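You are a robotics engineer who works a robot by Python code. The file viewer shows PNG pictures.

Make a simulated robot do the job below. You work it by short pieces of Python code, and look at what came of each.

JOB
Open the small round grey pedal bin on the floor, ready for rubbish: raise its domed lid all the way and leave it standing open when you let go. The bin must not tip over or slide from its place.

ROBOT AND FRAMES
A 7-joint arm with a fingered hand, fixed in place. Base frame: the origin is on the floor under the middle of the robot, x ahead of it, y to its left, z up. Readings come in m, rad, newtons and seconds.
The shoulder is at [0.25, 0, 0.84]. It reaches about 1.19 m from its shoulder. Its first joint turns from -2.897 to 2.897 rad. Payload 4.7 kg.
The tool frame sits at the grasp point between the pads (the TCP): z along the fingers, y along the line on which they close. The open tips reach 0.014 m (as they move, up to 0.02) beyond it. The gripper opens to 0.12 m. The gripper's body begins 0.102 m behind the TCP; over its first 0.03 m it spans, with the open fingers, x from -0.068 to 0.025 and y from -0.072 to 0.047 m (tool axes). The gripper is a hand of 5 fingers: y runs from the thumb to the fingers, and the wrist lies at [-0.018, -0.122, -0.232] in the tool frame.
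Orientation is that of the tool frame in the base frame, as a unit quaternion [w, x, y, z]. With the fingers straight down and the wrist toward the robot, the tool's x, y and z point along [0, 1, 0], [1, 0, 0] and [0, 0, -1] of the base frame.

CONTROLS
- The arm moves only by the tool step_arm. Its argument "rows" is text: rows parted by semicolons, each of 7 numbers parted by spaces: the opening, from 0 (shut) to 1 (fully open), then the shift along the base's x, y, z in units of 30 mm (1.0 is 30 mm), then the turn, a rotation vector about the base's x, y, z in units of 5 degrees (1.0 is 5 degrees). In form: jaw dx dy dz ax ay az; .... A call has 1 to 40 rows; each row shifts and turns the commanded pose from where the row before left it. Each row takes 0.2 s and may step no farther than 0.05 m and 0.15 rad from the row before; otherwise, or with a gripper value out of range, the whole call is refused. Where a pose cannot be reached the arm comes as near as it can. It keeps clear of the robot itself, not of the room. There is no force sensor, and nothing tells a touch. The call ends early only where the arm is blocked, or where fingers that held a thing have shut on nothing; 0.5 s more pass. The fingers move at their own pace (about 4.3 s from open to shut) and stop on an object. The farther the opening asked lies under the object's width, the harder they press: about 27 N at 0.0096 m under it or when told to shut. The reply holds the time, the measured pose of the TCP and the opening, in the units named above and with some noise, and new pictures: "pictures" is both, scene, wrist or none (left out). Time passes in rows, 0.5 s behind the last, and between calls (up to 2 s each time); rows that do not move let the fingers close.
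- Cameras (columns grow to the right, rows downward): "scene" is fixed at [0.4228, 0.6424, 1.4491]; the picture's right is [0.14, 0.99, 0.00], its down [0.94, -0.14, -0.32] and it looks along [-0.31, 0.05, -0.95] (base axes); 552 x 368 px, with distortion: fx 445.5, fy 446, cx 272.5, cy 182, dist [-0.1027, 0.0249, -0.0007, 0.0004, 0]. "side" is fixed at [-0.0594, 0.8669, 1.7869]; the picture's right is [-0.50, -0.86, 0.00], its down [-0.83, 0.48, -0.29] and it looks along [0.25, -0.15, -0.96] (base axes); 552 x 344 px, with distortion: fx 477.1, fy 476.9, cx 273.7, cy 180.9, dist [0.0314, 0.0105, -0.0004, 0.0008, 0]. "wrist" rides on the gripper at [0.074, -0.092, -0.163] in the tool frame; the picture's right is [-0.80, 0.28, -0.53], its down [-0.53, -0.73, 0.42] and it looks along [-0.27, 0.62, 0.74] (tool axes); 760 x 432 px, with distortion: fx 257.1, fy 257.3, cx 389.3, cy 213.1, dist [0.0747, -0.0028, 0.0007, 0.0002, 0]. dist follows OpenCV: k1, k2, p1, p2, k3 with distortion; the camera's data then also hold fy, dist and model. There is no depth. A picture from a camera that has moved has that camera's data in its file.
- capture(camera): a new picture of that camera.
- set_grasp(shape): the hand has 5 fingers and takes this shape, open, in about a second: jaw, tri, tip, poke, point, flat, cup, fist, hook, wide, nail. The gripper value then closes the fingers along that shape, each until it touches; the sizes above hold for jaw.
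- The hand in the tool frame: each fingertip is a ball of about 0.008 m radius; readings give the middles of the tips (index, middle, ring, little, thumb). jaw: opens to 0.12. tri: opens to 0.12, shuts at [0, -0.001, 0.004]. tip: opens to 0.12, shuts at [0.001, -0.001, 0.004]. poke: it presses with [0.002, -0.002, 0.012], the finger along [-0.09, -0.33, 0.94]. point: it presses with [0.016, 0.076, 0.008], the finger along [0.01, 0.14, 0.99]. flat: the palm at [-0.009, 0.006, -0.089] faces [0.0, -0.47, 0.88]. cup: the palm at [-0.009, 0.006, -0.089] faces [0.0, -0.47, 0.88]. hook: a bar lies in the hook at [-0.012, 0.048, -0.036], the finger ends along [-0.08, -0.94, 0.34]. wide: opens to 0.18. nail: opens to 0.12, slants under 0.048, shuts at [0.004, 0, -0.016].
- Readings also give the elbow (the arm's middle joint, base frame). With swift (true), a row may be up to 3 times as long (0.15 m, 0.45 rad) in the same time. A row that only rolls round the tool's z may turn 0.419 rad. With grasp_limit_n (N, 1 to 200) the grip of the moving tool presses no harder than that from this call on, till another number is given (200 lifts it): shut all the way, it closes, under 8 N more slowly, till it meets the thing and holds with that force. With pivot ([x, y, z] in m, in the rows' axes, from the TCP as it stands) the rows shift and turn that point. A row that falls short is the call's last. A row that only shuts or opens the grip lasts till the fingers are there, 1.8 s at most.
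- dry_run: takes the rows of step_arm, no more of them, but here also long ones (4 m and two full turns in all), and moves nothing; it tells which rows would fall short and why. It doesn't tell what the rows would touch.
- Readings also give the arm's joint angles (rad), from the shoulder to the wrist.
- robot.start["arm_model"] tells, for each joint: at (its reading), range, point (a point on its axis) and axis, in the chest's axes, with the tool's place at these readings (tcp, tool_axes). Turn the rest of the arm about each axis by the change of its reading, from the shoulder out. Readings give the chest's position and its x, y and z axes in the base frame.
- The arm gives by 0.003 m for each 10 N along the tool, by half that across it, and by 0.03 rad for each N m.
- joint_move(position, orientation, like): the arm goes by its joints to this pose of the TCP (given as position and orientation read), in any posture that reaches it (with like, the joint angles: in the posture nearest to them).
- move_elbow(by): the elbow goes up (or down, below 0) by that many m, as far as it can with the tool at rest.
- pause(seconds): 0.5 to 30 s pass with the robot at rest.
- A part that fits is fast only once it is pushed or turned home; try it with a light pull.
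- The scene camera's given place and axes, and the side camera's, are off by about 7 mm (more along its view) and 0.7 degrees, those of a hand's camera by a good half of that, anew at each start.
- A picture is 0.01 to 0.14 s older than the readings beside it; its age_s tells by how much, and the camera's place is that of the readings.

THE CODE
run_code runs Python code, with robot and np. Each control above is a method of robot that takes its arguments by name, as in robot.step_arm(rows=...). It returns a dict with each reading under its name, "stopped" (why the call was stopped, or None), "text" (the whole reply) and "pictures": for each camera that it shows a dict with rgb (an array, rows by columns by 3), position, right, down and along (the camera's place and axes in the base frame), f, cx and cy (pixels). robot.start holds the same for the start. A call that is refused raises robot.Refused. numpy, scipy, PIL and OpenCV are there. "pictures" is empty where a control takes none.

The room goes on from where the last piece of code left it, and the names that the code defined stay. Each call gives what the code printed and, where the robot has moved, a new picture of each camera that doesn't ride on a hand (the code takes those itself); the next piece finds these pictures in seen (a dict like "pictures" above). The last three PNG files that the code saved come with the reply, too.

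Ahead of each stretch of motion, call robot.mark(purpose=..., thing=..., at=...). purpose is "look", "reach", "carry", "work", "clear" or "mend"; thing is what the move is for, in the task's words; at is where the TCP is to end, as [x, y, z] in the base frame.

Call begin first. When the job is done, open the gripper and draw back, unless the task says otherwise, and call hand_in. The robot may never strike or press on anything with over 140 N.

Request:
begin()

```text
The code runs in /workdir/runs/start0.
clock: 0.0
position: [0.3546, 0.3709, 0.7863]
orientation: [-0.001, 0.707, 0.707, 0.0]
finger_gap: 0.1197
shape: jaw
fingertips: [[0.0075, 0.0686, 0.0042], [-0.0129, 0.0676, 0.0051], [-0.0335, 0.0691, -0.0004], [-0.0505, 0.0668, -0.0232], [-0.0002, -0.0696, 0.0032]]
joint angles: [-1.621, -0.267, 0.468, 2.19, -0.815, 0.972, 2.171]
elbow: [0.247, 0.0257, 1.3076]
chest position: [0.2489, -0.0009, 0.84]
chest axes: [[1.0, 0.0004, -0.0001], [-0.0004, 1.0, -0.0001], [0.0001, 0.0001, 1.0]]
at 0 s; pictures: scene, side
```

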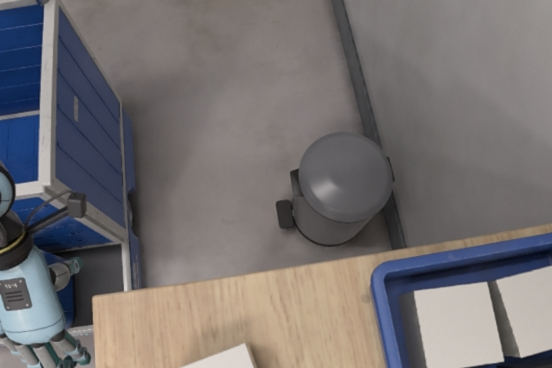

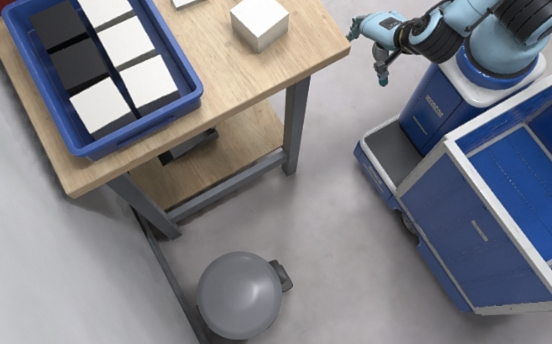

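```python
from PIL import Image
import cv2
s=robot.start
for k,v in s.items():
    if k!='pictures': print(k,v)
for k,p in s['pictures'].items():
    print(k,{a:b for a,b in p.items() if a!='rgb'})
def crop(p,box,sc,name):
    im=Image.fromarray(p['rgb']).crop(box); im=im.resize((im.width*sc,im.height*sc),Image.BICUBIC); im.save(name)
crop(s['pictures']['scene'],(260,110,420,270),6,'a.png')
crop(s['pictures']['side'],(170,224,330,344),7,'b.png')
w=robot.capture(camera='wrist')
print(w.keys())
Image.fromarray(w['pictures']['wrist']['rgb']).save('w.png')
```

```text
stopped None
text clock: 0.0
position: [0.3546, 0.3709, 0.7863]
orientation: [-0.001, 0.707, 0.707, 0.0]
finger_gap: 0.1197
shape: jaw
fingertips: [[0.0075, 0.0686, 0.0042], [-0.0129, 0.0676, 0.0051], [-0.0335, 0.0691, -0.0004], [-0.0505, 0.0668, -0.0232], [-0.0002, -0.0696, 0.0032]]
joint angles: [-1.621, -0.267, 0.468, 2.19, -0.815, 0.972, 2.171]
elbow: [0.247, 0.0257, 1.3076]
chest position: [0.2489, -0.0009, 0.84]
chest axes: [[1.0, 0.0004, -0.0001], [-0.0004, 1.0, -0.0001], [0.0001, 0.0001, 1.0]]
clock 0.0
position [0.3546, 0.3709, 0.7863]
orientation [-0.001, 0.707, 0.707, 0.0]
finger_gap 0.1197
shape jaw
fingertips [[0.0075, 0.0686, 0.0042], [-0.0129, 0.0676, 0.0051], [-0.0335, 0.0691, -0.0004], [-0.0505, 0.0668, -0.0232], [-0.0002, -0.0696, 0.0032]]
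joint angles [-1.621, -0.267, 0.468, 2.19, -0.815, 0.972, 2.171]
elbow [0.247, 0.0257, 1.3076]
chest position [0.2489, -0.0009, 0.84]
chest axes [[1.0, 0.0004, -0.0001], [-0.0004, 1.0, -0.0001], [0.0001, 0.0001, 1.0]]
arm_model {'at': [-1.62124, -0.26773, 0.46827, 2.18969, -0.81437, 0.97267, 2.17136], 'range': [[-2.86234, 2.86234], [-1.46608, 2.05949], [-0.45379, 1.65806], [0.03491, 2.56563], [-2.86234, 2.86234], [-2.00713, 2.00713], [-3.00197, 3.00197]], 'point': [[-0.0001, -0.0001, -0.1599], [-0.0001, -0.0001, 0.0001], [0.0032, -0.0645, 0.2352], [-0.0014, 0.0256, 0.4656], [-0.0077, 0.151, 0.3936], [-0.0178, 0.3515, 0.1787], [0.0243, 0.3515, 0.1228]], 'axis': [[0.0001, 0.0001, -1.0], [-0.9987, -0.0504, -0.0001], [-0.9987, -0.0504, -0.0001], [-0.9987, -0.0504, -0.0001], [-0.0343, 0.6818, -0.7307], [-0.6586, -0.5654, -0.4966], [0.6018, 0.0003, -0.7986]], 'slides': [False, False, False, False, False, False, False], 'tcp': [0.1046, 0.3694, -0.0536], 'tool_axes': [[-0.0004, 1.0, 0.0001], [1.0, 0.0004, 0.0], [0.0, 0.0001, -1.0]]}
scene {'position': array([0.4228, 0.6424, 1.4491]), 'right': array([0.1439, 0.9896, 0.    ]), 'down': array([ 0.9388, -0.1365, -0.3163]), 'along': array([-0.3131,  0.0455, -0.9486]), 'f': 445.5, 'cx': 272.5, 'cy': 182.0, 'fy': 446.0, 'dist': array([-0.1027,  0.0249, -0.0007,  0.0004,  0.    ]), 'model': 'radial', 'age_s': 0.031}
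wrist {'position': array([0.2622, 0.4434, 0.9489]), 'right': array([ 0.2782, -0.8039,  0.5257]), 'down': array([-0.7322, -0.5317, -0.4257]), 'along': array([ 0.6217, -0.2665, -0.7365]), 'f': 257.1, 'cx': 389.3, 'cy': 213.1, 'fy': 257.3, 'dist': array([ 0.0747, -0.0028,  0.0007,  0.0002,  0.    ]), 'model': 'radial', 'age_s': 0.037}
side {'position': array([-0.0594,  0.8669,  1.7869]), 'right': array([-0.5023, -0.8647,  0.    ]), 'down': array([-0.8272,  0.4805, -0.2913]), 'along': array([ 0.2519, -0.1463, -0.9566]), 'f': 477.1, 'cx': 273.7, 'cy': 180.9, 'fy': 476.9, 'dist': array([ 0.0314,  0.0105, -0.0004,  0.0008,  0.    ]), 'model': 'radial', 'age_s': 0.036}
dict_keys(['stopped', 'text', 'taken', 'pictures'])
at 0 s; pictures: a.png, b.png, w.png
```

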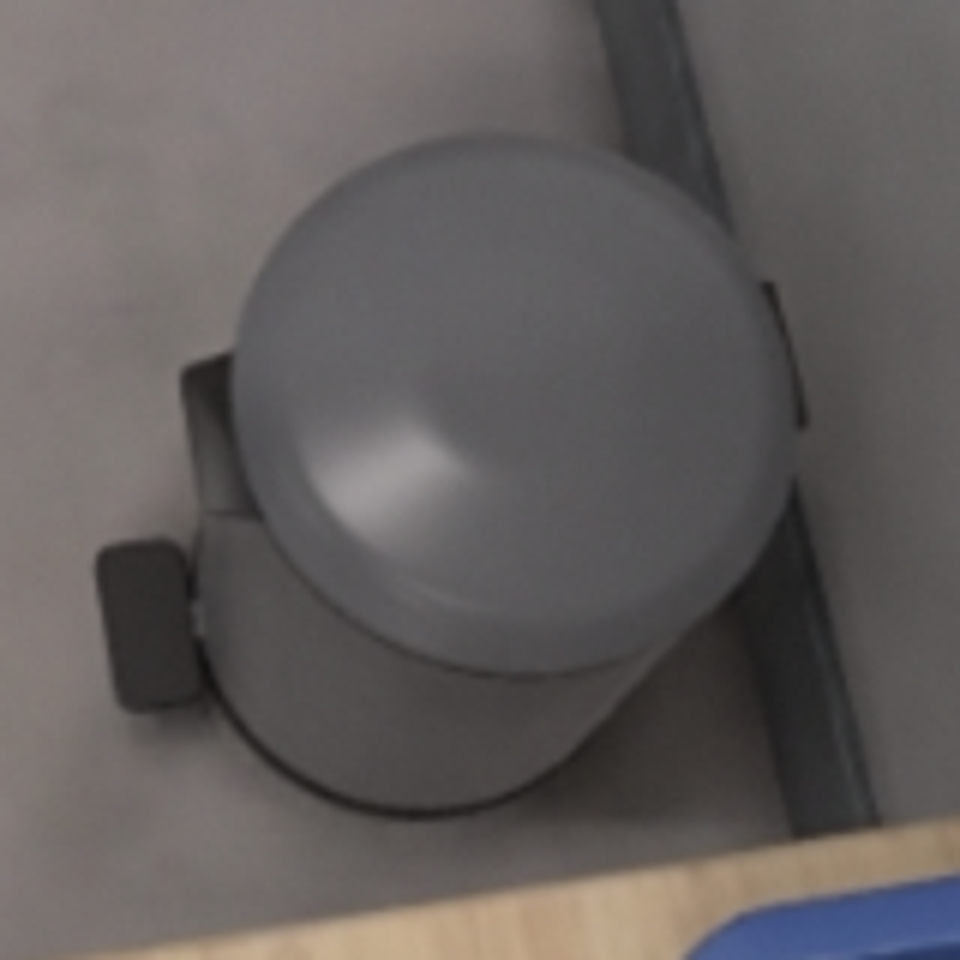

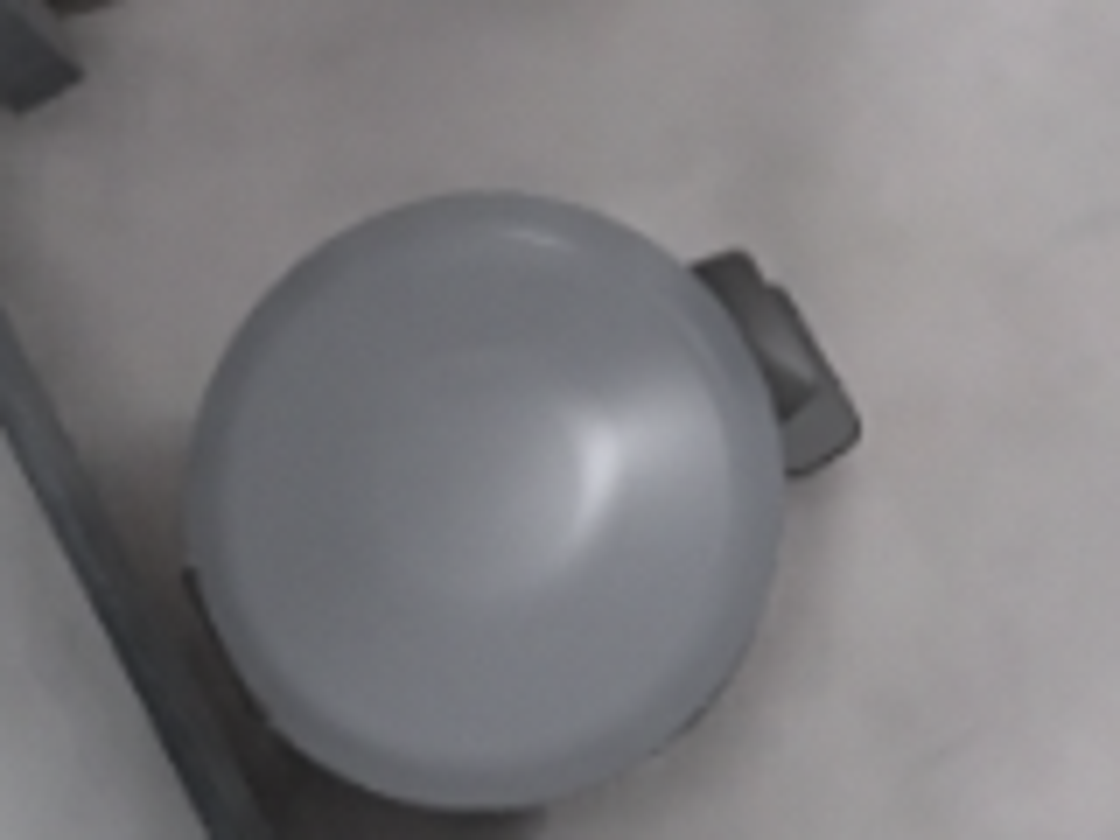

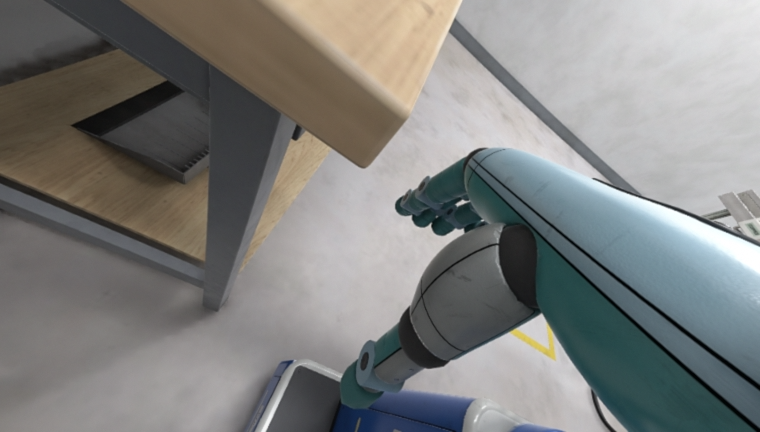

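```python
def ray(p,uv):
    K=np.array([[p['f'],0,p['cx']],[0,p['fy'],p['cy']],[0,0,1]])
    n=cv2.undistortPoints(np.array(uv,float).reshape(1,1,2),K,np.array(p['dist'])).ravel()
    d=n[0]*np.array(p['right'])+n[1]*np.array(p['down'])+np.array(p['along'])
    return np.array(p['position']),d/np.linalg.norm(d)
def atz(p,uv,z):
    o,d=ray(p,uv); return o+d*(z-o[2])/d[2]
def proj(p,X):
    X=np.atleast_2d(X)-np.array(p['position'])
    c=np.stack([X@p['right'],X@p['down'],X@p['along']],1)
    K=np.array([[p['f'],0,p['cx']],[0,p['fy'],p['cy']],[0,0,1]])
    return cv2.projectPoints(c,np.zeros(3),np.zeros(3),K,np.array(p['dist']))[0].reshape(-1,2)
def tri(obs):
    A=np.zeros((3,3));b=np.zeros(3);R=[]
    for p,uv in obs:
        o,d=ray(p,uv);M=np.eye(3)-np.outer(d,d);A+=M;b+=M@o;R.append((M,o))
    x=np.linalg.solve(A,b)
    return x,[float(np.linalg.norm(M@(x-o))) for M,o in R]
np.set_printoptions(precision=4,suppress=True)
S=s['pictures']['scene'];D=s['pictures']['side']
a=lambda u,v:(260+(u+.5)/6-.5,110+(v+.5)/6-.5)
b=lambda u,v:(170+(u+.5)/7-.5,224+(v+.5)/7-.5)
print('tab +x',tri([(S,a(203,515)),(D,b(745,248))]))
print('tab -x',tri([(S,a(180,368)),(D,b(820,392))]))
print('hinge +x',tri([(S,a(808,428)),(D,b(183,570))]))
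print('hinge -x',tri([(S,a(774,282)),(D,b(262,725))]))
print('pedal -x',tri([(S,a(95,545)),(D,b(866,435))]))
print('pedal +x',tri([(S,a(120,716)),(D,b(780,282))]))
print('lid c',tri([(S,a(515,403)),(D,b(486,500))]))
for uv in [(203,660),(260,750),(420,820),(540,780)]: print('base',atz(S,a(*uv),0))
for uv in [(590,0),(625,150),(790,835)]: print('skirt',atz(S,a(*uv),0))
print('table corner',tri([(S,(93,297)),(D,(350,42))]))
for uv in [(93,297),(300,265),(551,225)]: print(atz(S,uv,.78))
# average several pictures
acc={}
for c in ['scene','side']:
    acc[c]=np.mean([robot.capture(camera=c)['pictures'][c]['rgb'].astype(float) for i in range(6)],0)
def cropg(arr,box,sc,name,g=1.0):
    im=Image.fromarray(np.clip(arr*g,0,255).astype(np.uint8)).crop(box); im=im.resize((im.width*sc,im.height*sc),Image.LANCZOS); im.save(name)
cropg(acc['scene'],(265,155,335,240),12,'a.png',1.7)
cropg(acc['side'],(250,245,305,305),16,'b.png',1.5)
```

```text
tab +x (array([0.1023, 0.7538, 0.3321]), [0.009727991639744074, 0.009727991639743912])
tab -x (array([0.0332, 0.7557, 0.3299]), [0.010798519743182569, 0.010798519743182477])
hinge +x (array([0.1031, 1.0259, 0.3352]), [0.010235924513112305, 0.010235924513112166])
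hinge -x (array([0.032 , 1.0267, 0.3332]), [0.009706711927289814, 0.00970671192728974])
pedal -x (array([0.0222, 0.7231, 0.0236]), [0.012833208894965321, 0.012833208894965184])
pedal +x (array([0.1146, 0.7218, 0.0019]), [0.011149470010261689, 0.011149470010261705])
lid c (array([0.0664, 0.9027, 0.3161]), [0.009970775394521675, 0.009970775394521524])
base [0.0853 0.762  0.    ]
base [0.1401 0.7851 0.    ]
base [0.1914 0.8654 0.    ]
base [0.1794 0.935  0.    ]
skirt [-0.2859  1.0603  0.    ]
skirt [-0.1851  1.0603  0.    ]
skirt [0.2302 1.0658 0.    ]
table corner (array([0.3577, 0.4348, 0.9038]), [0.003124076277699354, 0.003124076277699172])
[0.3422 0.3836 0.78  ]
[0.3373 0.6964 0.78  ]
[0.3375 1.1035 0.78  ]
at 0 s; pictures: a.png, b.png
```

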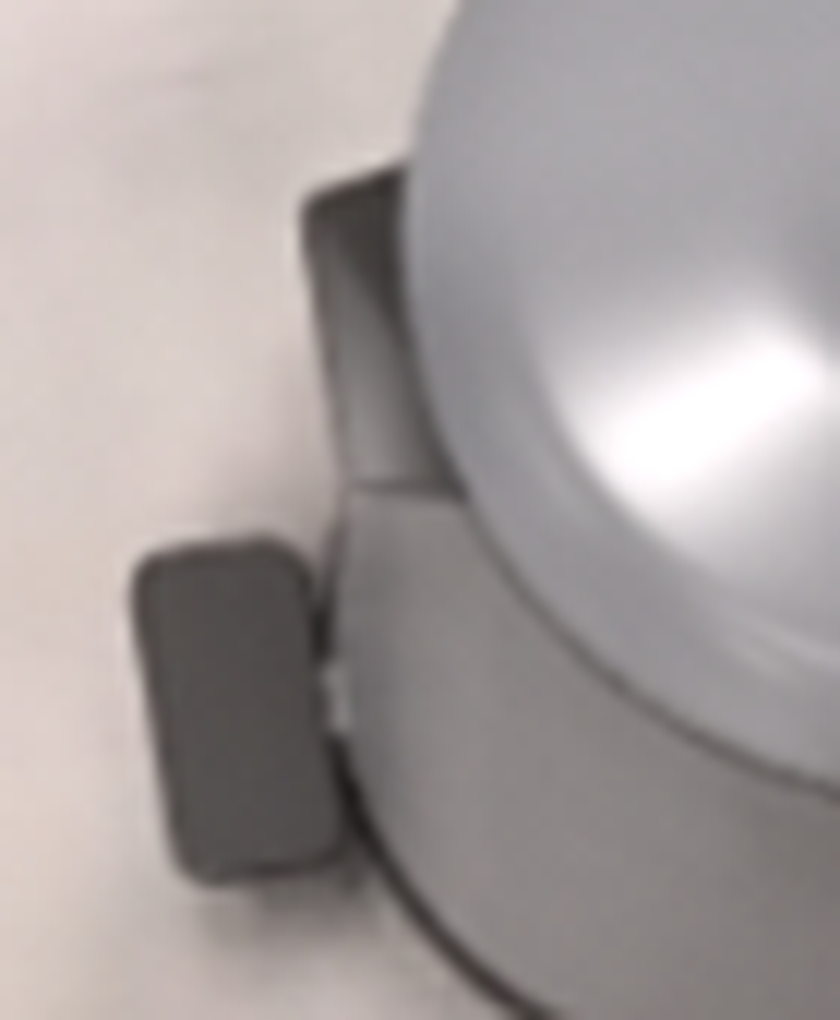

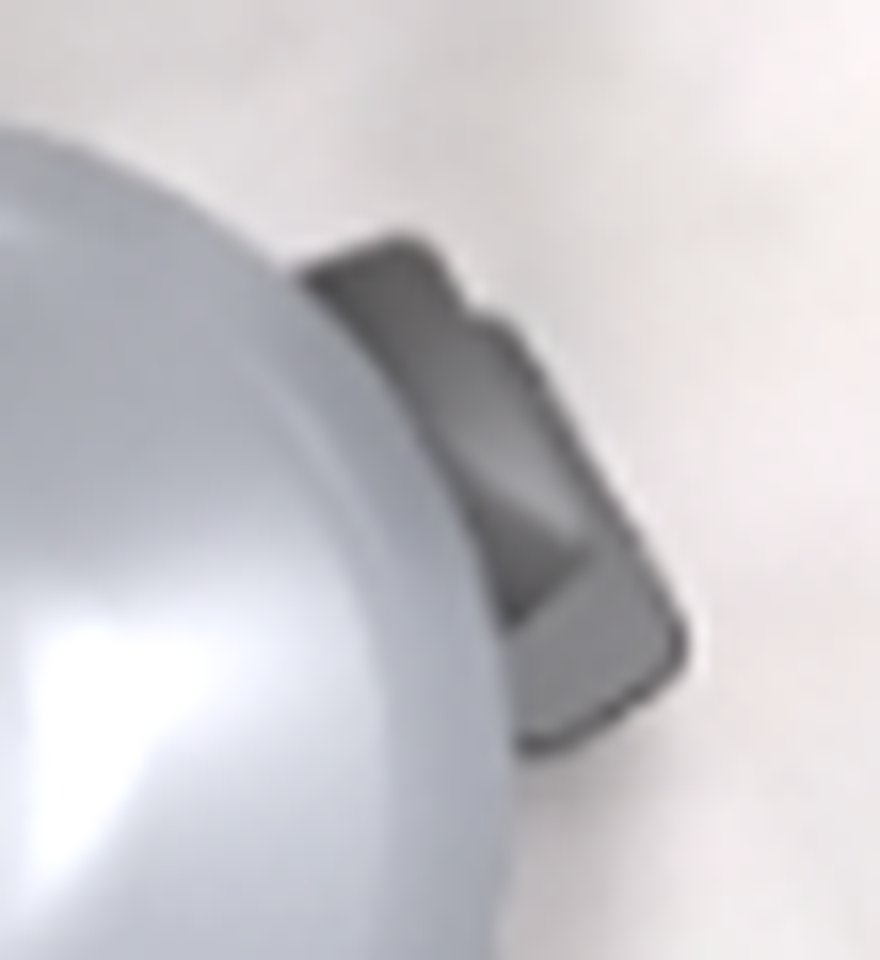

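```python
from scipy.spatial.transform import Rotation as Rot, Slerp
from PIL import ImageDraw
def Rq(q): return Rot.from_quat([q[1],q[2],q[3],q[0]])
def over(p,arr,pts,box,sc,name,g=1.0,lines=()):
    im=Image.fromarray(np.clip(arr*g,0,255).astype(np.uint8)).crop(box); im=im.resize((im.width*sc,im.height*sc),Image.LANCZOS)
    d=ImageDraw.Draw(im)
    f=lambda uv:((uv[0]+.5-box[0])*sc,(uv[1]+.5-box[1])*sc)
    if len(pts):
        for uv in proj(p,np.array(pts)):
            x,y=f(uv); d.ellipse([x-3,y-3,x+3,y+3],fill='red')
    for L in lines:
        d.line([f(uv) for uv in proj(p,np.array(L))],fill='yellow',width=1)
    im.save(name)
tips=Rq(s['orientation']).apply(s['fingertips'])+s['position']
pts=list(tips)+[s['pictures']['wrist']['position']]
over(S,acc['scene'],pts,(0,0,200,368),4,'a.png',1.3)
over(D,acc['side'],pts,(300,0,552,344),4,'b.png',1.1)
print('box top corner',tri([(S,(47,188)),(D,(447,138))]))
print('box low corner',tri([(S,(126,234)),(D,(400,195))]))
```

```text
box top corner (array([0.1149, 0.2579, 0.664 ]), [0.003198223711947911, 0.003198223711947904])
box low corner (array([0.0991, 0.2571, 0.1676]), [0.004953986892104325, 0.004953986892104354])
at 0 s; pictures: a.png, b.png
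```

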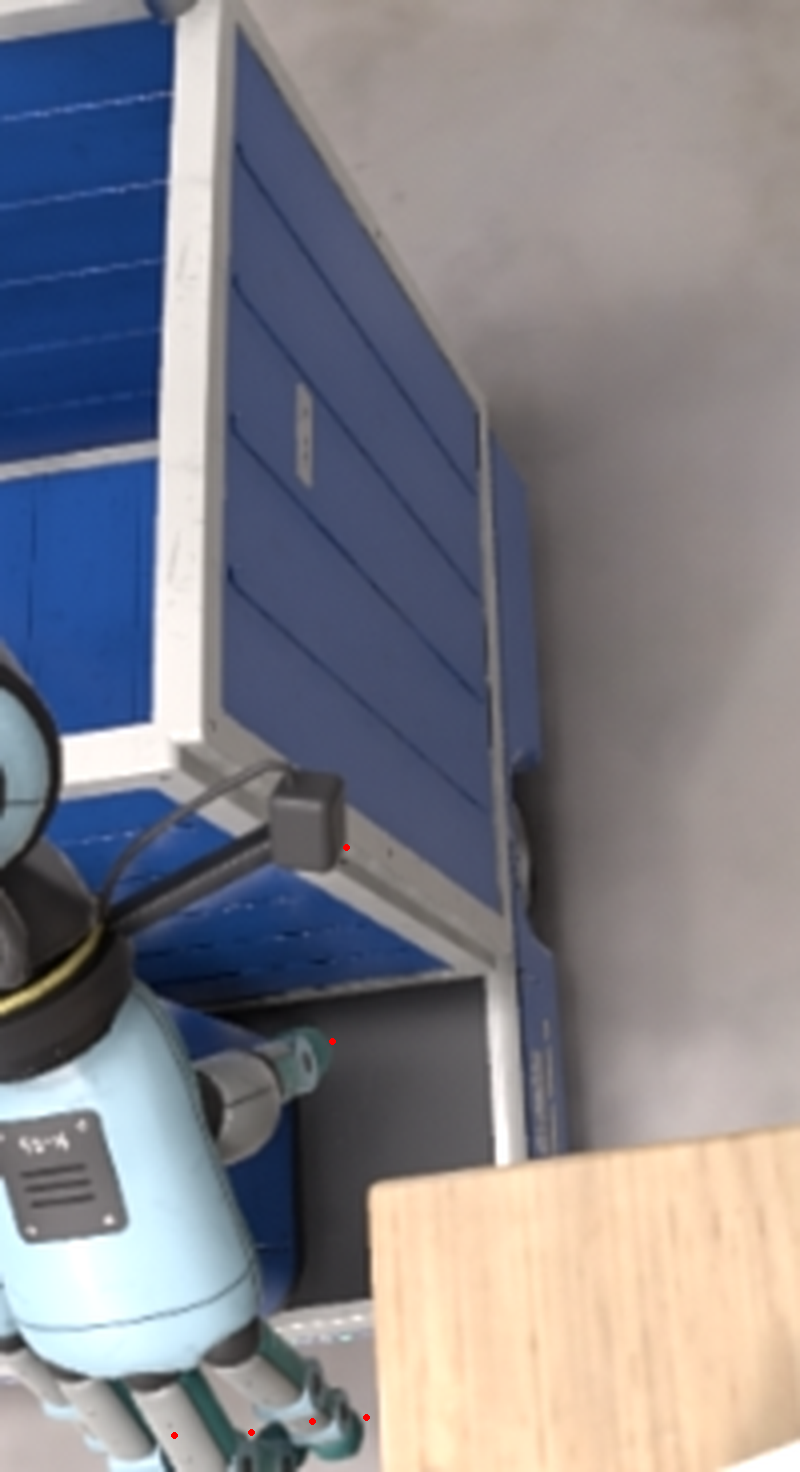

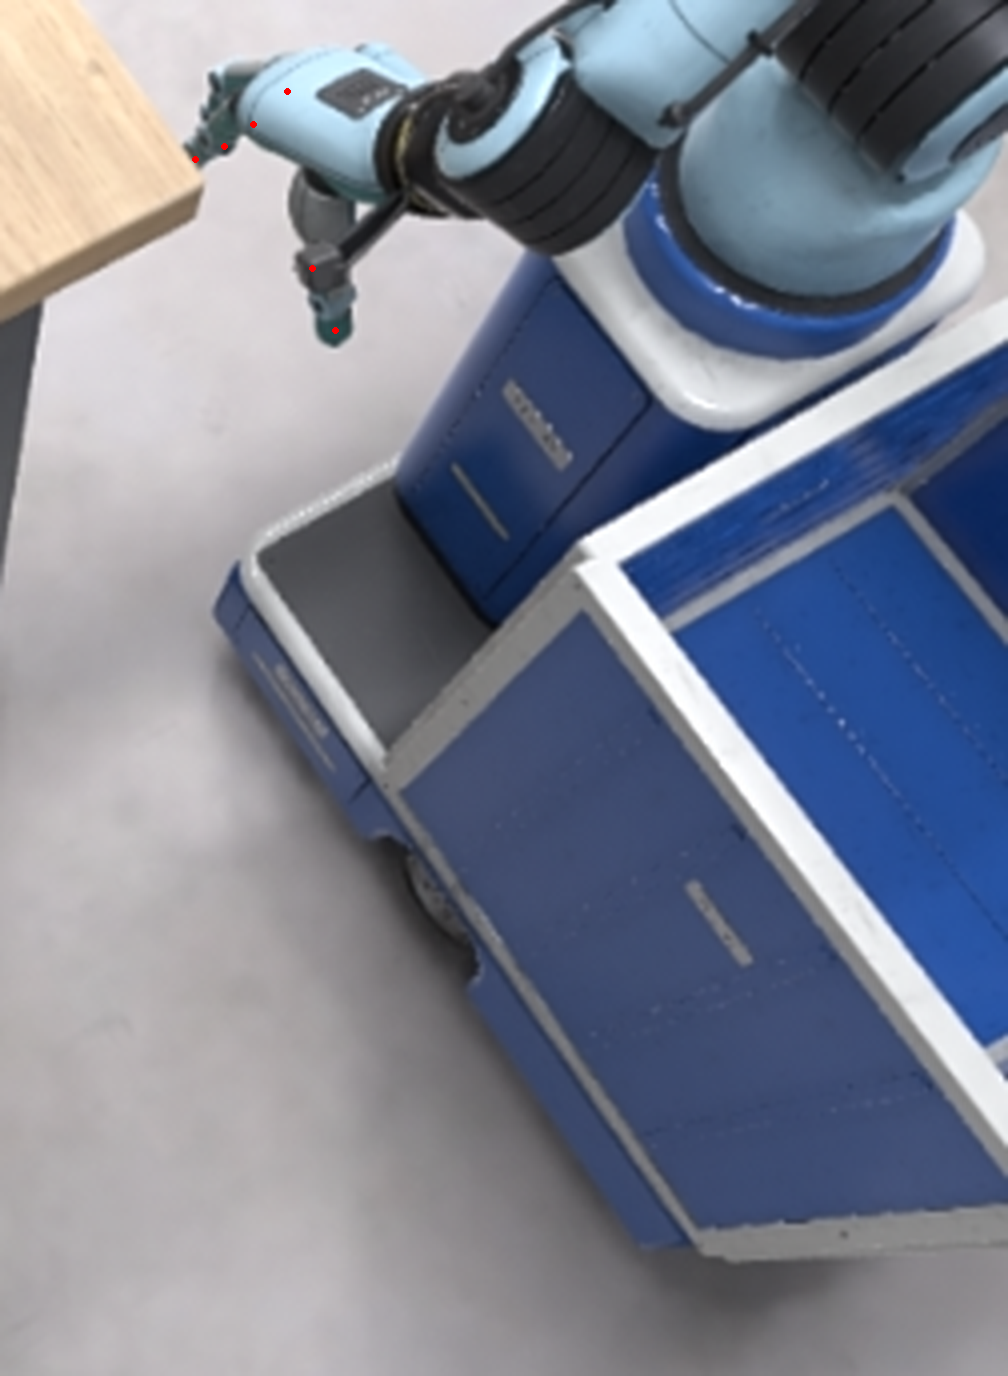

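```python
from scipy.optimize import least_squares
am=s['arm_model'];CH=np.array([0.25,0,0.84])
def fk(q):
    R=np.eye(3);t=np.zeros(3);P=[]
    for i in range(7):
        p=np.array(am['point'][i]);ax=np.array(am['axis'][i]);P.append(R@p+t+CH)
        Ri=Rot.from_rotvec(ax/np.linalg.norm(ax)*(q[i]-am['at'][i])).as_matrix()
        t=R@(p-Ri@p)+t;R=R@Ri
    return R@np.array(am['tcp'])+t+CH,Rot.from_matrix(R@np.array(am['tool_axes']).T),np.array(P)
def ik(p,R,q0):
    def f(q):
        pp,RR,_=fk(q);return np.r_[pp-p,0.3*(RR*R.inv()).as_rotvec(),0.002*(q-q0)]
    lo,hi=np.array(am['range']).T
    r=least_squares(f,q0,bounds=(lo,hi));return r.x,np.linalg.norm(r.fun[:6])
def rows_of(path,p0,R0,jaw=1):
    out=[]
    for p,R in path:
        d=(p-p0)/0.03;w=np.degrees((R*R0.inv()).as_rotvec())/5
        out.append(f"{jaw} "+" ".join(f"{x:.4f}" for x in np.r_[d,w]));p0,R0=p,R
    return "; ".join(out)
Rup=Rot.from_matrix(np.array([[1,0,0],[0,0,-1],[0,1,0]]).T)
def ori(roll,pitch,yaw=0): return Rot.from_euler('z',yaw,degrees=True)*Rot.from_euler('x',pitch,degrees=True)*Rot.from_euler('y',-roll,degrees=True)*Rup
TIP=np.array([0.016,0.075,0.0])
R1=ori(20,8); print(R1.as_matrix().T, R1.apply([0.01,0.14,0.99]))
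p0=np.array(s['position']);R0=Rq(s['orientation'])
p1=np.array([0.068,0.69,0.305])-R1.apply(TIP)
def bez(P,t):
    P=[np.array(x,float) for x in P]
    while len(P)>1: P=[(1-t)*x+t*y for x,y in zip(P,P[1:])]
    return P[0]
N=26;sl=Slerp([0,1],Rot.concatenate([R0,R1]))
ease=lambda t:0.5*t+0.5*(3*t*t-2*t**3)
ctrl=[p0,[0.17,0.40,0.78],[0.07,0.56,0.55],p1]
path=[(bez(ctrl,ease(i/N)),sl(ease(i/N))) for i in range(1,N+1)]
def dbox(x,lo,hi): return np.linalg.norm(np.maximum(0,np.maximum(np.array(lo)-x,x-np.array(hi))),axis=-1).min()
hb=np.array([[x,y,z] for x in(-.069,.033) for y in(-.062,.083) for z in(-.154,.008)]+[[0.074,-0.092,-0.163]])
def sim(path,q):
    for p,R in path:
        q,e=ik(p,R,q);P=fk(q)[2];H=R.apply(hb)+p
        arm=np.vstack([np.linspace(P[i],P[i+1],6) for i in range(1,6)])
        T=([.357,.435,0],[1.2,1.1,.905]);B=([-.5,-.26,0],[.115,.262,.665])
        print(p,q.round(2),f"e{e:.3f} table h{dbox(H,*T):.2f} a{dbox(arm,*T):.2f} box h{dbox(H,*B):.2f} a{dbox(arm,*B):.2f}")
    return q
q=sim(path,np.array(s['joint angles']))
HG=np.array([0.068,1.025,0.33])
def arc(th,r=0.25,off=-0.012):
    t=np.radians(th);return HG+r*np.array([0,-np.cos(t),np.sin(t)])+off*np.array([0,np.sin(t),np.cos(t)])
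path2=[(arc(th)-R1.apply(TIP),R1) for th in range(0,121,10)]
print();sim(path2,q)
print(robot.dry_run(rows=rows_of(path+path2,p0,R0))['text'])
```

```text
[[ 0.9397 -0.0476  0.3387]
 [ 0.342   0.1308 -0.9305]
 [ 0.      0.9903  0.1392]] [0.0573 0.9982 0.0109]
[0.3429 0.3729 0.7856] [-1.64 -0.27  0.47  2.19 -0.79  0.96  2.21] e0.000 table h0.03 a0.14 box h0.20 a0.22
[0.3292 0.3758 0.784 ] [-1.66 -0.28  0.47  2.19 -0.77  0.94  2.25] e0.000 table h0.03 a0.14 box h0.19 a0.22
[0.3139 0.3797 0.7811] [-1.69 -0.29  0.48  2.19 -0.75  0.92  2.31] e0.000 table h0.03 a0.15 box h0.18 a0.22
[0.2973 0.3848 0.7767] [-1.72 -0.3   0.5   2.19 -0.73  0.89  2.38] e0.000 table h0.02 a0.16 box h0.16 a0.22
[0.2798 0.3912 0.7704] [-1.75 -0.3   0.51  2.19 -0.71  0.85  2.46] e0.000 table h0.02 a0.17 box h0.15 a0.22
[0.2616 0.399  0.762 ] [-1.78 -0.31  0.54  2.19 -0.71  0.81  2.56] e0.000 table h0.02 a0.18 box h0.14 a0.22
[0.2431 0.4082 0.7515] [-1.82 -0.31  0.58  2.18 -0.72  0.75  2.67] e0.000 table h0.03 a0.19 box h0.13 a0.22
[0.2244 0.4189 0.7387] [-1.85 -0.31  0.62  2.16 -0.75  0.69  2.8 ] e0.000 table h0.05 a0.20 box h0.13 a0.22
[0.206  0.431  0.7236] [-1.88 -0.31  0.69  2.13 -0.8   0.63  2.95] e0.000 table h0.07 a0.21 box h0.13 a0.22
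[0.1879 0.4445 0.7063] [-1.91 -0.51  1.04  1.92 -0.76  0.64  3.  ] e0.000 table h0.08 a0.22 box h0.15 a0.22
[0.1704 0.4592 0.687 ] [-1.94 -0.79  1.46  1.66 -0.7   0.69  3.  ] e0.000 table h0.08 a0.23 box h0.15 a0.21
[0.1536 0.4749 0.6659] [-1.94 -0.9   1.66  1.52 -0.65  0.67  3.  ] e0.012 table h0.09 a0.23 box h0.13 a0.19
[0.1377 0.4915 0.6432] [-1.91 -0.82  1.66  1.48 -0.61  0.56  3.  ] e0.035 table h0.11 a0.23 box h0.11 a0.19
[0.1228 0.5087 0.6193] [-1.88 -0.73  1.66  1.44 -0.56  0.45  3.  ] e0.056 table h0.12 a0.22 box h0.10 a0.19
[0.109  0.5263 0.5946] [-1.85 -0.63  1.66  1.39 -0.51  0.34  3.  ] e0.076 table h0.13 a0.22 box h0.10 a0.19
[0.0963 0.5441 0.5694] [-1.83 -0.52  1.66  1.34 -0.45  0.22  3.  ] e0.094 table h0.14 a0.22 box h0.11 a0.19
[0.0847 0.5618 0.5442] [-1.82 -0.4   1.66  1.29 -0.39  0.09  3.  ] e0.109 table h0.16 a0.21 box h0.12 a0.19
[0.0742 0.5791 0.5193] [-2.09  0.15  1.23  1.53  0.98 -0.64  2.04] e0.000 table h0.18 a0.31 box h0.14 a0.11
[0.0649 0.5958 0.495 ] [-2.1   0.23  1.28  1.41  0.94 -0.69  2.15] e0.000 table h0.19 a0.32 box h0.16 a0.11
[0.0567 0.6117 0.4718] [-2.11  0.32  1.31  1.3   0.92 -0.74  2.24] e0.000 table h0.21 a0.32 box h0.18 a0.11
[0.0495 0.6266 0.45  ] [-2.12  0.41  1.32  1.2   0.91 -0.79  2.32] e0.000 table h0.22 a0.32 box h0.20 a0.11
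[0.0433 0.6403 0.4297] [-2.13  0.5   1.32  1.1   0.9  -0.83  2.38] e0.000 table h0.23 a0.32 box h0.22 a0.12
[0.0381 0.6527 0.4114] [-2.13  0.59  1.31  1.02  0.9  -0.87  2.43] e0.000 table h0.24 a0.33 box h0.23 a0.12
[0.0337 0.6637 0.3951] [-2.14  0.68  1.29  0.94  0.91 -0.9   2.47] e0.000 table h0.25 a0.32 box h0.23 a0.12
[0.0301 0.6731 0.381 ] [-2.14  0.75  1.28  0.88  0.91 -0.92  2.51] e0.000 table h0.26 a0.33 box h0.24 a0.12
[0.0273 0.681  0.3694] [-2.14  0.81  1.26  0.82  0.92 -0.94  2.53] e0.000 table h0.27 a0.33 box h0.24 a0.13

[0.0273 0.766  0.3824] [-2.07  0.91  1.12  0.73  0.92 -0.84  2.42] e0.000 table h0.27 a0.30 box h0.33 a0.17
[0.0273 0.7677 0.426 ] [-2.06  0.8   1.14  0.81  0.93 -0.83  2.4 ] e0.000 table h0.27 a0.30 box h0.33 a0.19
[0.0273 0.7769 0.4686] [-2.06  0.71  1.14  0.86  0.95 -0.81  2.36] e0.000 table h0.27 a0.30 box h0.34 a0.20
[0.0273 0.7934 0.509 ] [-2.04  0.64  1.12  0.9   0.97 -0.78  2.31] e0.000 table h0.27 a0.30 box h0.35 a0.22
[0.0273 0.8167 0.5459] [-2.03  0.61  1.07  0.92  1.01 -0.74  2.24] e0.000 table h0.27 a0.30 box h0.38 a0.22
[0.0273 0.8461 0.5782] [-2.01  0.61  1.01  0.91  1.05 -0.69  2.16] e0.000 table h0.27 a0.29 box h0.41 a0.22
[0.0273 0.8806 0.6049] [-1.99  0.65  0.93  0.89  1.1  -0.65  2.08] e0.000 table h0.27 a0.29 box h0.44 a0.22
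[0.0273 0.9192 0.6252] [-1.97  0.71  0.83  0.85  1.17 -0.61  1.97] e0.000 table h0.27 a0.28 box h0.48 a0.22
[0.0273 0.9607 0.6385] [-1.95  0.81  0.71  0.79  1.25 -0.57  1.86] e0.000 table h0.27 a0.27 box h0.53 a0.22
[0.0273 1.004  0.6444] [-1.93  0.95  0.57  0.72  1.36 -0.53  1.72] e0.000 table h0.27 a0.26 box h0.57 a0.22
[0.0273 1.0475 0.6427] [-1.91  1.12  0.39  0.64  1.49 -0.5   1.55] e0.000 table h0.27 a0.25 box h0.61 a0.22
[0.0273 1.0902 0.6334] [-1.89  1.36  0.15  0.52  1.71 -0.49  1.3 ] e0.000 table h0.27 a0.24 box h0.65 a0.22
[0.0273 1.1306 0.6169] [-1.87  1.73 -0.17  0.27  2.06 -0.52  0.89] e0.014 table h0.27 a0.23 box h0.69 a0.14
would fall short: row 12, 13, 14, 15, 16, 17, 18, 19, 20, 21, 22, 23, 24, 25, 26, 27, 28, 29, 30, 31, 32, 33, 34, 35, 36, 37, 38, 39 (row 12: joint 3, 7 at its end (1 is at the shoulder); short by 0.011 m and 0.035 rad; no clear posture reaches the last pose from here)
fingertips at the last pose, as now bent (base frame): [[0.057, 1.141, 0.557], [0.038, 1.143, 0.55], [0.02, 1.139, 0.542], [0.002, 1.118, 0.534], [0.004, 1.123, 0.682]]
at 0 s; pictures: scene, side
```

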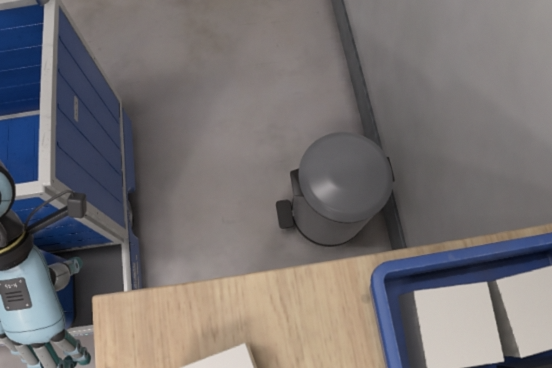

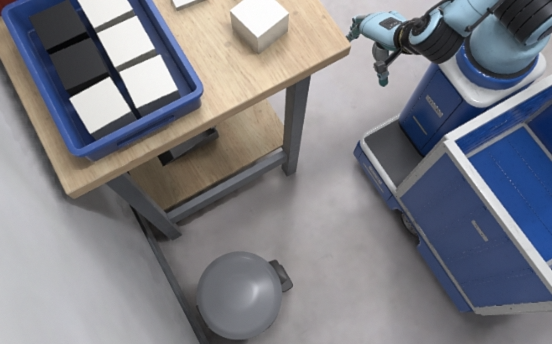

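```python
q0=np.array(s['joint angles'])
q1,e=ik(p1,R1,np.array([-2.14,0.7,1.3,0.9,0.92,-0.94,2.53]));print(q1,e)
def show(qs):
    out=[]
    for q in qs:
        p,R,P=fk(q);H=R.apply(hb)+p
        arm=np.vstack([np.linspace(P[i],P[i+1],6) for i in range(1,6)])
        T=([.357,.435,0],[1.2,1.1,.905]);B=([-.5,-.26,0],[.115,.262,.665])
        print(p,q.round(2),R.apply([0,0,1]).round(2),f"table h{dbox(H,*T):.3f} a{dbox(arm,*T):.2f} box h{dbox(H,*B):.2f} a{dbox(arm,*B):.2f} bin {dbox(H,[-.06,.755,0],[.19,1.03,.38]):.2f}")
        out.append((p,R))
    return out
pl=show([q0+(q1-q0)*i/24 for i in range(1,25)])
print(robot.dry_run(rows=rows_of(pl,p0,R0))['text'])
```

```text
[-2.144   0.8126  1.2592  0.8198  0.9222 -0.9419  2.5303] 3.1175739713063516e-06
[0.3236 0.3997 0.7649] [-1.64 -0.22  0.5   2.13 -0.74  0.89  2.19] [-0.09  0.04 -1.  ] table h0.002 a0.12 box h0.19 a0.22 bin 0.51
[0.2917 0.4292 0.7445] [-1.66 -0.18  0.53  2.08 -0.67  0.81  2.2 ] [-0.18  0.08 -0.98] table h0.000 a0.12 box h0.17 a0.22 bin 0.47
[0.2593 0.458  0.7249] [-1.69 -0.13  0.57  2.02 -0.6   0.73  2.22] [-0.26  0.12 -0.96] table h0.000 a0.13 box h0.16 a0.22 bin 0.44
[0.227  0.4859 0.7062] [-1.71 -0.09  0.6   1.96 -0.53  0.65  2.23] [-0.34  0.17 -0.92] table h0.000 a0.15 box h0.17 a0.22 bin 0.40
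[0.1952 0.513  0.6881] [-1.73 -0.04  0.63  1.9  -0.45  0.57  2.25] [-0.41  0.22 -0.89] table h0.020 a0.16 box h0.19 a0.22 bin 0.35
[0.1643 0.5392 0.6706] [-1.75  0.    0.67  1.85 -0.38  0.49  2.26] [-0.47  0.27 -0.84] table h0.043 a0.18 box h0.22 a0.22 bin 0.31
[0.1347 0.5643 0.6536] [-1.77  0.05  0.7   1.79 -0.31  0.41  2.28] [-0.52  0.32 -0.79] table h0.066 a0.20 box h0.23 a0.22 bin 0.28
[0.1069 0.5883 0.6369] [-1.8   0.09  0.73  1.73 -0.24  0.33  2.29] [-0.56  0.37 -0.74] table h0.090 a0.21 box h0.23 a0.22 bin 0.25
[0.081  0.611  0.6204] [-1.82  0.14  0.76  1.68 -0.16  0.25  2.31] [-0.59  0.43 -0.68] table h0.113 a0.22 box h0.24 a0.22 bin 0.22
[0.0574 0.6322 0.604 ] [-1.84  0.18  0.8   1.62 -0.09  0.17  2.32] [-0.61  0.49 -0.62] table h0.135 a0.23 box h0.24 a0.22 bin 0.19
[0.0364 0.6518 0.5875] [-1.86  0.23  0.83  1.56 -0.02  0.09  2.34] [-0.62  0.55 -0.56] table h0.157 a0.24 box h0.25 a0.22 bin 0.17
[0.0181 0.6697 0.5708] [-1.88  0.27  0.86  1.5   0.05  0.02  2.35] [-0.62  0.61 -0.5 ] table h0.177 a0.25 box h0.25 a0.22 bin 0.14
[0.0028 0.6855 0.5539] [-1.9   0.32  0.9   1.45  0.13 -0.06  2.37] [-0.61  0.66 -0.44] table h0.197 a0.26 box h0.26 a0.22 bin 0.12
[-0.0096  0.6992  0.5368] [-1.93  0.36  0.93  1.39  0.2  -0.14  2.38] [-0.59  0.72 -0.38] table h0.214 a0.27 box h0.27 a0.22 bin 0.10
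[-0.0188  0.7105  0.5194] [-1.95  0.41  0.96  1.33  0.27 -0.22  2.4 ] [-0.55  0.77 -0.32] table h0.230 a0.28 box h0.28 a0.22 bin 0.08
[-0.0249  0.7192  0.5018] [-1.97  0.45  1.    1.28  0.34 -0.3   2.41] [-0.51  0.82 -0.27] table h0.244 a0.28 box h0.29 a0.22 bin 0.06
[-0.028   0.7252  0.4841] [-1.99  0.5   1.03  1.22  0.42 -0.38  2.43] [-0.46  0.86 -0.21] table h0.255 a0.29 box h0.29 a0.22 bin 0.04
[-0.028   0.7283  0.4664] [-2.01  0.54  1.06  1.16  0.49 -0.46  2.44] [-0.41  0.9  -0.16] table h0.265 a0.29 box h0.30 a0.22 bin 0.02
[-0.025   0.7284  0.4488] [-2.04  0.59  1.09  1.11  0.56 -0.54  2.46] [-0.35  0.93 -0.11] table h0.272 a0.30 box h0.30 a0.20 bin 0.01
[-0.0193  0.7253  0.4315] [-2.06  0.63  1.13  1.05  0.63 -0.62  2.47] [-0.28  0.96 -0.06] table h0.276 a0.30 box h0.29 a0.19 bin 0.01
[-0.011   0.7191  0.4147] [-2.08  0.68  1.16  0.99  0.71 -0.7   2.49] [-0.21  0.98 -0.01] table h0.278 a0.31 box h0.29 a0.17 bin 0.02
[-0.0003  0.7096  0.3986] [-2.1   0.72  1.19  0.93  0.78 -0.78  2.5 ] [-0.14  0.99  0.04] table h0.278 a0.31 box h0.28 a0.16 bin 0.03
[0.0126 0.6968 0.3834] [-2.12  0.77  1.23  0.88  0.85 -0.86  2.52] [-0.07  0.99  0.09] table h0.275 a0.32 box h0.27 a0.14 bin 0.04
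[0.0273 0.681  0.3694] [-2.14  0.81  1.26  0.82  0.92 -0.94  2.53] [-0.    0.99  0.14] table h0.270 a0.33 box h0.24 a0.13 bin 0.05
every row is in reach
fingertips at the last pose, as now bent (base frame): [[0.057, 0.692, 0.309], [0.038, 0.694, 0.302], [0.02, 0.69, 0.294], [0.002, 0.669, 0.286], [0.004, 0.674, 0.434]]
at 0 s; pictures: scene, side
```

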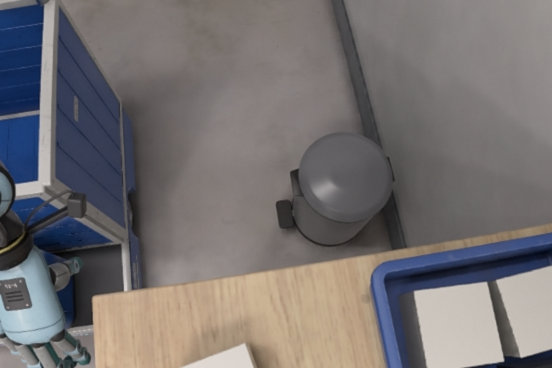

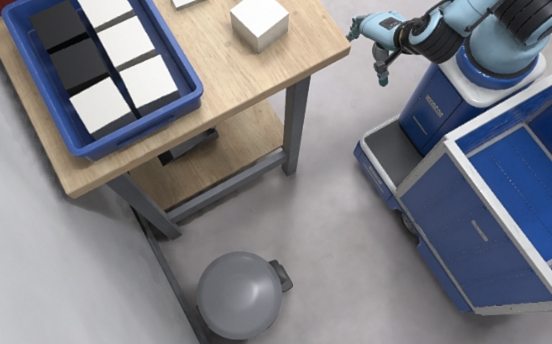

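```python
ctrl=[p0,[0.13,0.385,0.78],[0.03,0.62,0.58],p1]
N=26;qs=[]
for i in range(1,N+1):
    t=ease(i/N);qr=q0+(q1-q0)*t;p=bez(ctrl,t)
    r=least_squares(lambda x:np.r_[fk(np.r_[x,qr[4:]])[0]-p,0.002*(x-qr[:4])],qr[:4])
    qs.append(np.r_[r.x,qr[4:]])
pl=show(qs)
print(robot.dry_run(rows=rows_of(pl+path2[:11],p0,R0))['text'])
```

```text
[0.3404 0.3721 0.7856] [-1.63 -0.29  0.47  2.2  -0.78  0.93  2.18] [-0.05  0.04 -1.  ] table h0.030 a0.14 box h0.20 a0.22 bin 0.54
[0.3238 0.3743 0.7842] [-1.64 -0.31  0.47  2.21 -0.73  0.88  2.19] [-0.11  0.09 -0.99] table h0.027 a0.15 box h0.19 a0.22 bin 0.54
[0.3055 0.3778 0.7816] [-1.65 -0.34  0.48  2.22 -0.68  0.83  2.2 ] [-0.17  0.14 -0.98] table h0.024 a0.15 box h0.17 a0.22 bin 0.54
[0.2857 0.3828 0.7776] [-1.66 -0.35  0.49  2.23 -0.63  0.76  2.21] [-0.24  0.19 -0.95] table h0.019 a0.16 box h0.16 a0.22 bin 0.53
[0.2649 0.3897 0.772 ] [-1.67 -0.36  0.5   2.23 -0.56  0.7   2.22] [-0.31  0.23 -0.92] table h0.018 a0.16 box h0.15 a0.22 bin 0.52
[0.2437 0.3984 0.7645] [-1.68 -0.36  0.53  2.23 -0.5   0.62  2.24] [-0.37  0.28 -0.89] table h0.036 a0.17 box h0.14 a0.22 bin 0.50
[0.2222 0.4091 0.755 ] [-1.69 -0.35  0.55  2.22 -0.43  0.54  2.25] [-0.43  0.33 -0.84] table h0.048 a0.17 box h0.13 a0.22 bin 0.48
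[0.201  0.4218 0.7434] [-1.7  -0.33  0.59  2.2  -0.35  0.46  2.27] [-0.48  0.37 -0.79] table h0.044 a0.17 box h0.13 a0.22 bin 0.45
[0.1802 0.4364 0.7296] [-1.72 -0.31  0.63  2.18 -0.27  0.38  2.28] [-0.53  0.42 -0.74] table h0.044 a0.17 box h0.14 a0.22 bin 0.43
[0.1603 0.4526 0.7137] [-1.74 -0.27  0.67  2.15 -0.19  0.29  2.3 ] [-0.56  0.46 -0.69] table h0.049 a0.18 box h0.15 a0.22 bin 0.40
[0.1415 0.4702 0.6958] [-1.76 -0.23  0.72  2.11 -0.11  0.2   2.32] [-0.57  0.51 -0.64] table h0.061 a0.19 box h0.15 a0.22 bin 0.37
[0.1239 0.4889 0.6759] [-1.79 -0.19  0.77  2.06 -0.03  0.11  2.33] [-0.58  0.57 -0.59] table h0.076 a0.20 box h0.14 a0.22 bin 0.34
[0.1077 0.5084 0.6545] [-1.81 -0.14  0.83  2.01  0.05  0.02  2.35] [-0.57  0.62 -0.54] table h0.094 a0.21 box h0.12 a0.20 bin 0.31
[0.0931 0.5281 0.6315] [-1.85 -0.08  0.88  1.94  0.14 -0.08  2.37] [-0.55  0.67 -0.49] table h0.113 a0.22 box h0.12 a0.19 bin 0.28
[0.0801 0.5478 0.6075] [-1.88 -0.03  0.94  1.87  0.22 -0.17  2.39] [-0.52  0.73 -0.44] table h0.132 a0.23 box h0.12 a0.18 bin 0.25
[0.0687 0.567  0.5827] [-1.91  0.04  1.    1.79  0.3  -0.26  2.4 ] [-0.49  0.78 -0.39] table h0.150 a0.25 box h0.13 a0.17 bin 0.22
[0.0589 0.5853 0.5575] [-1.94  0.1   1.05  1.7   0.38 -0.35  2.42] [-0.44  0.83 -0.35] table h0.168 a0.26 box h0.15 a0.16 bin 0.19
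[0.0507 0.6025 0.5322] [-1.97  0.17  1.1   1.6   0.46 -0.43  2.43] [-0.39  0.87 -0.29] table h0.185 a0.27 box h0.16 a0.15 bin 0.16
[0.044  0.6183 0.5072] [-2.    0.24  1.15  1.5   0.53 -0.51  2.45] [-0.34  0.91 -0.24] table h0.200 a0.28 box h0.18 a0.15 bin 0.14
[0.0387 0.6324 0.4828] [-2.03  0.32  1.2   1.39  0.6  -0.59  2.46] [-0.29  0.94 -0.18] table h0.214 a0.29 box h0.20 a0.14 bin 0.12
[0.0347 0.6448 0.4595] [-2.06  0.4   1.23  1.28  0.67 -0.67  2.48] [-0.23  0.97 -0.12] table h0.227 a0.30 box h0.21 a0.14 bin 0.10
[0.0317 0.6554 0.4375] [-2.08  0.49  1.26  1.17  0.73 -0.73  2.49] [-0.18  0.98 -0.06] table h0.238 a0.31 box h0.23 a0.14 bin 0.09
[0.0296 0.6642 0.4172] [-2.1   0.57  1.27  1.07  0.79 -0.8   2.5 ] [-0.13  0.99 -0.01] table h0.248 a0.32 box h0.24 a0.13 bin 0.08
[0.0283 0.6713 0.3989] [-2.12  0.66  1.28  0.97  0.84 -0.85  2.51] [-0.08  1.    0.05] table h0.257 a0.32 box h0.24 a0.13 bin 0.07
[0.0276 0.6768 0.3829] [-2.13  0.74  1.27  0.89  0.89 -0.9   2.52] [-0.04  0.99  0.1 ] table h0.264 a0.32 box h0.24 a0.13 bin 0.06
[0.0273 0.681  0.3694] [-2.14  0.81  1.26  0.82  0.92 -0.94  2.53] [-0.    0.99  0.14] table h0.270 a0.33 box h0.24 a0.13 bin 0.05
every row is in reach
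fingertips at the last pose, as now bent (base frame): [[0.057, 1.058, 0.582], [0.038, 1.06, 0.576], [0.02, 1.056, 0.567], [0.002, 1.035, 0.56], [0.004, 1.04, 0.707]]
at 0 s; pictures: scene, side
```

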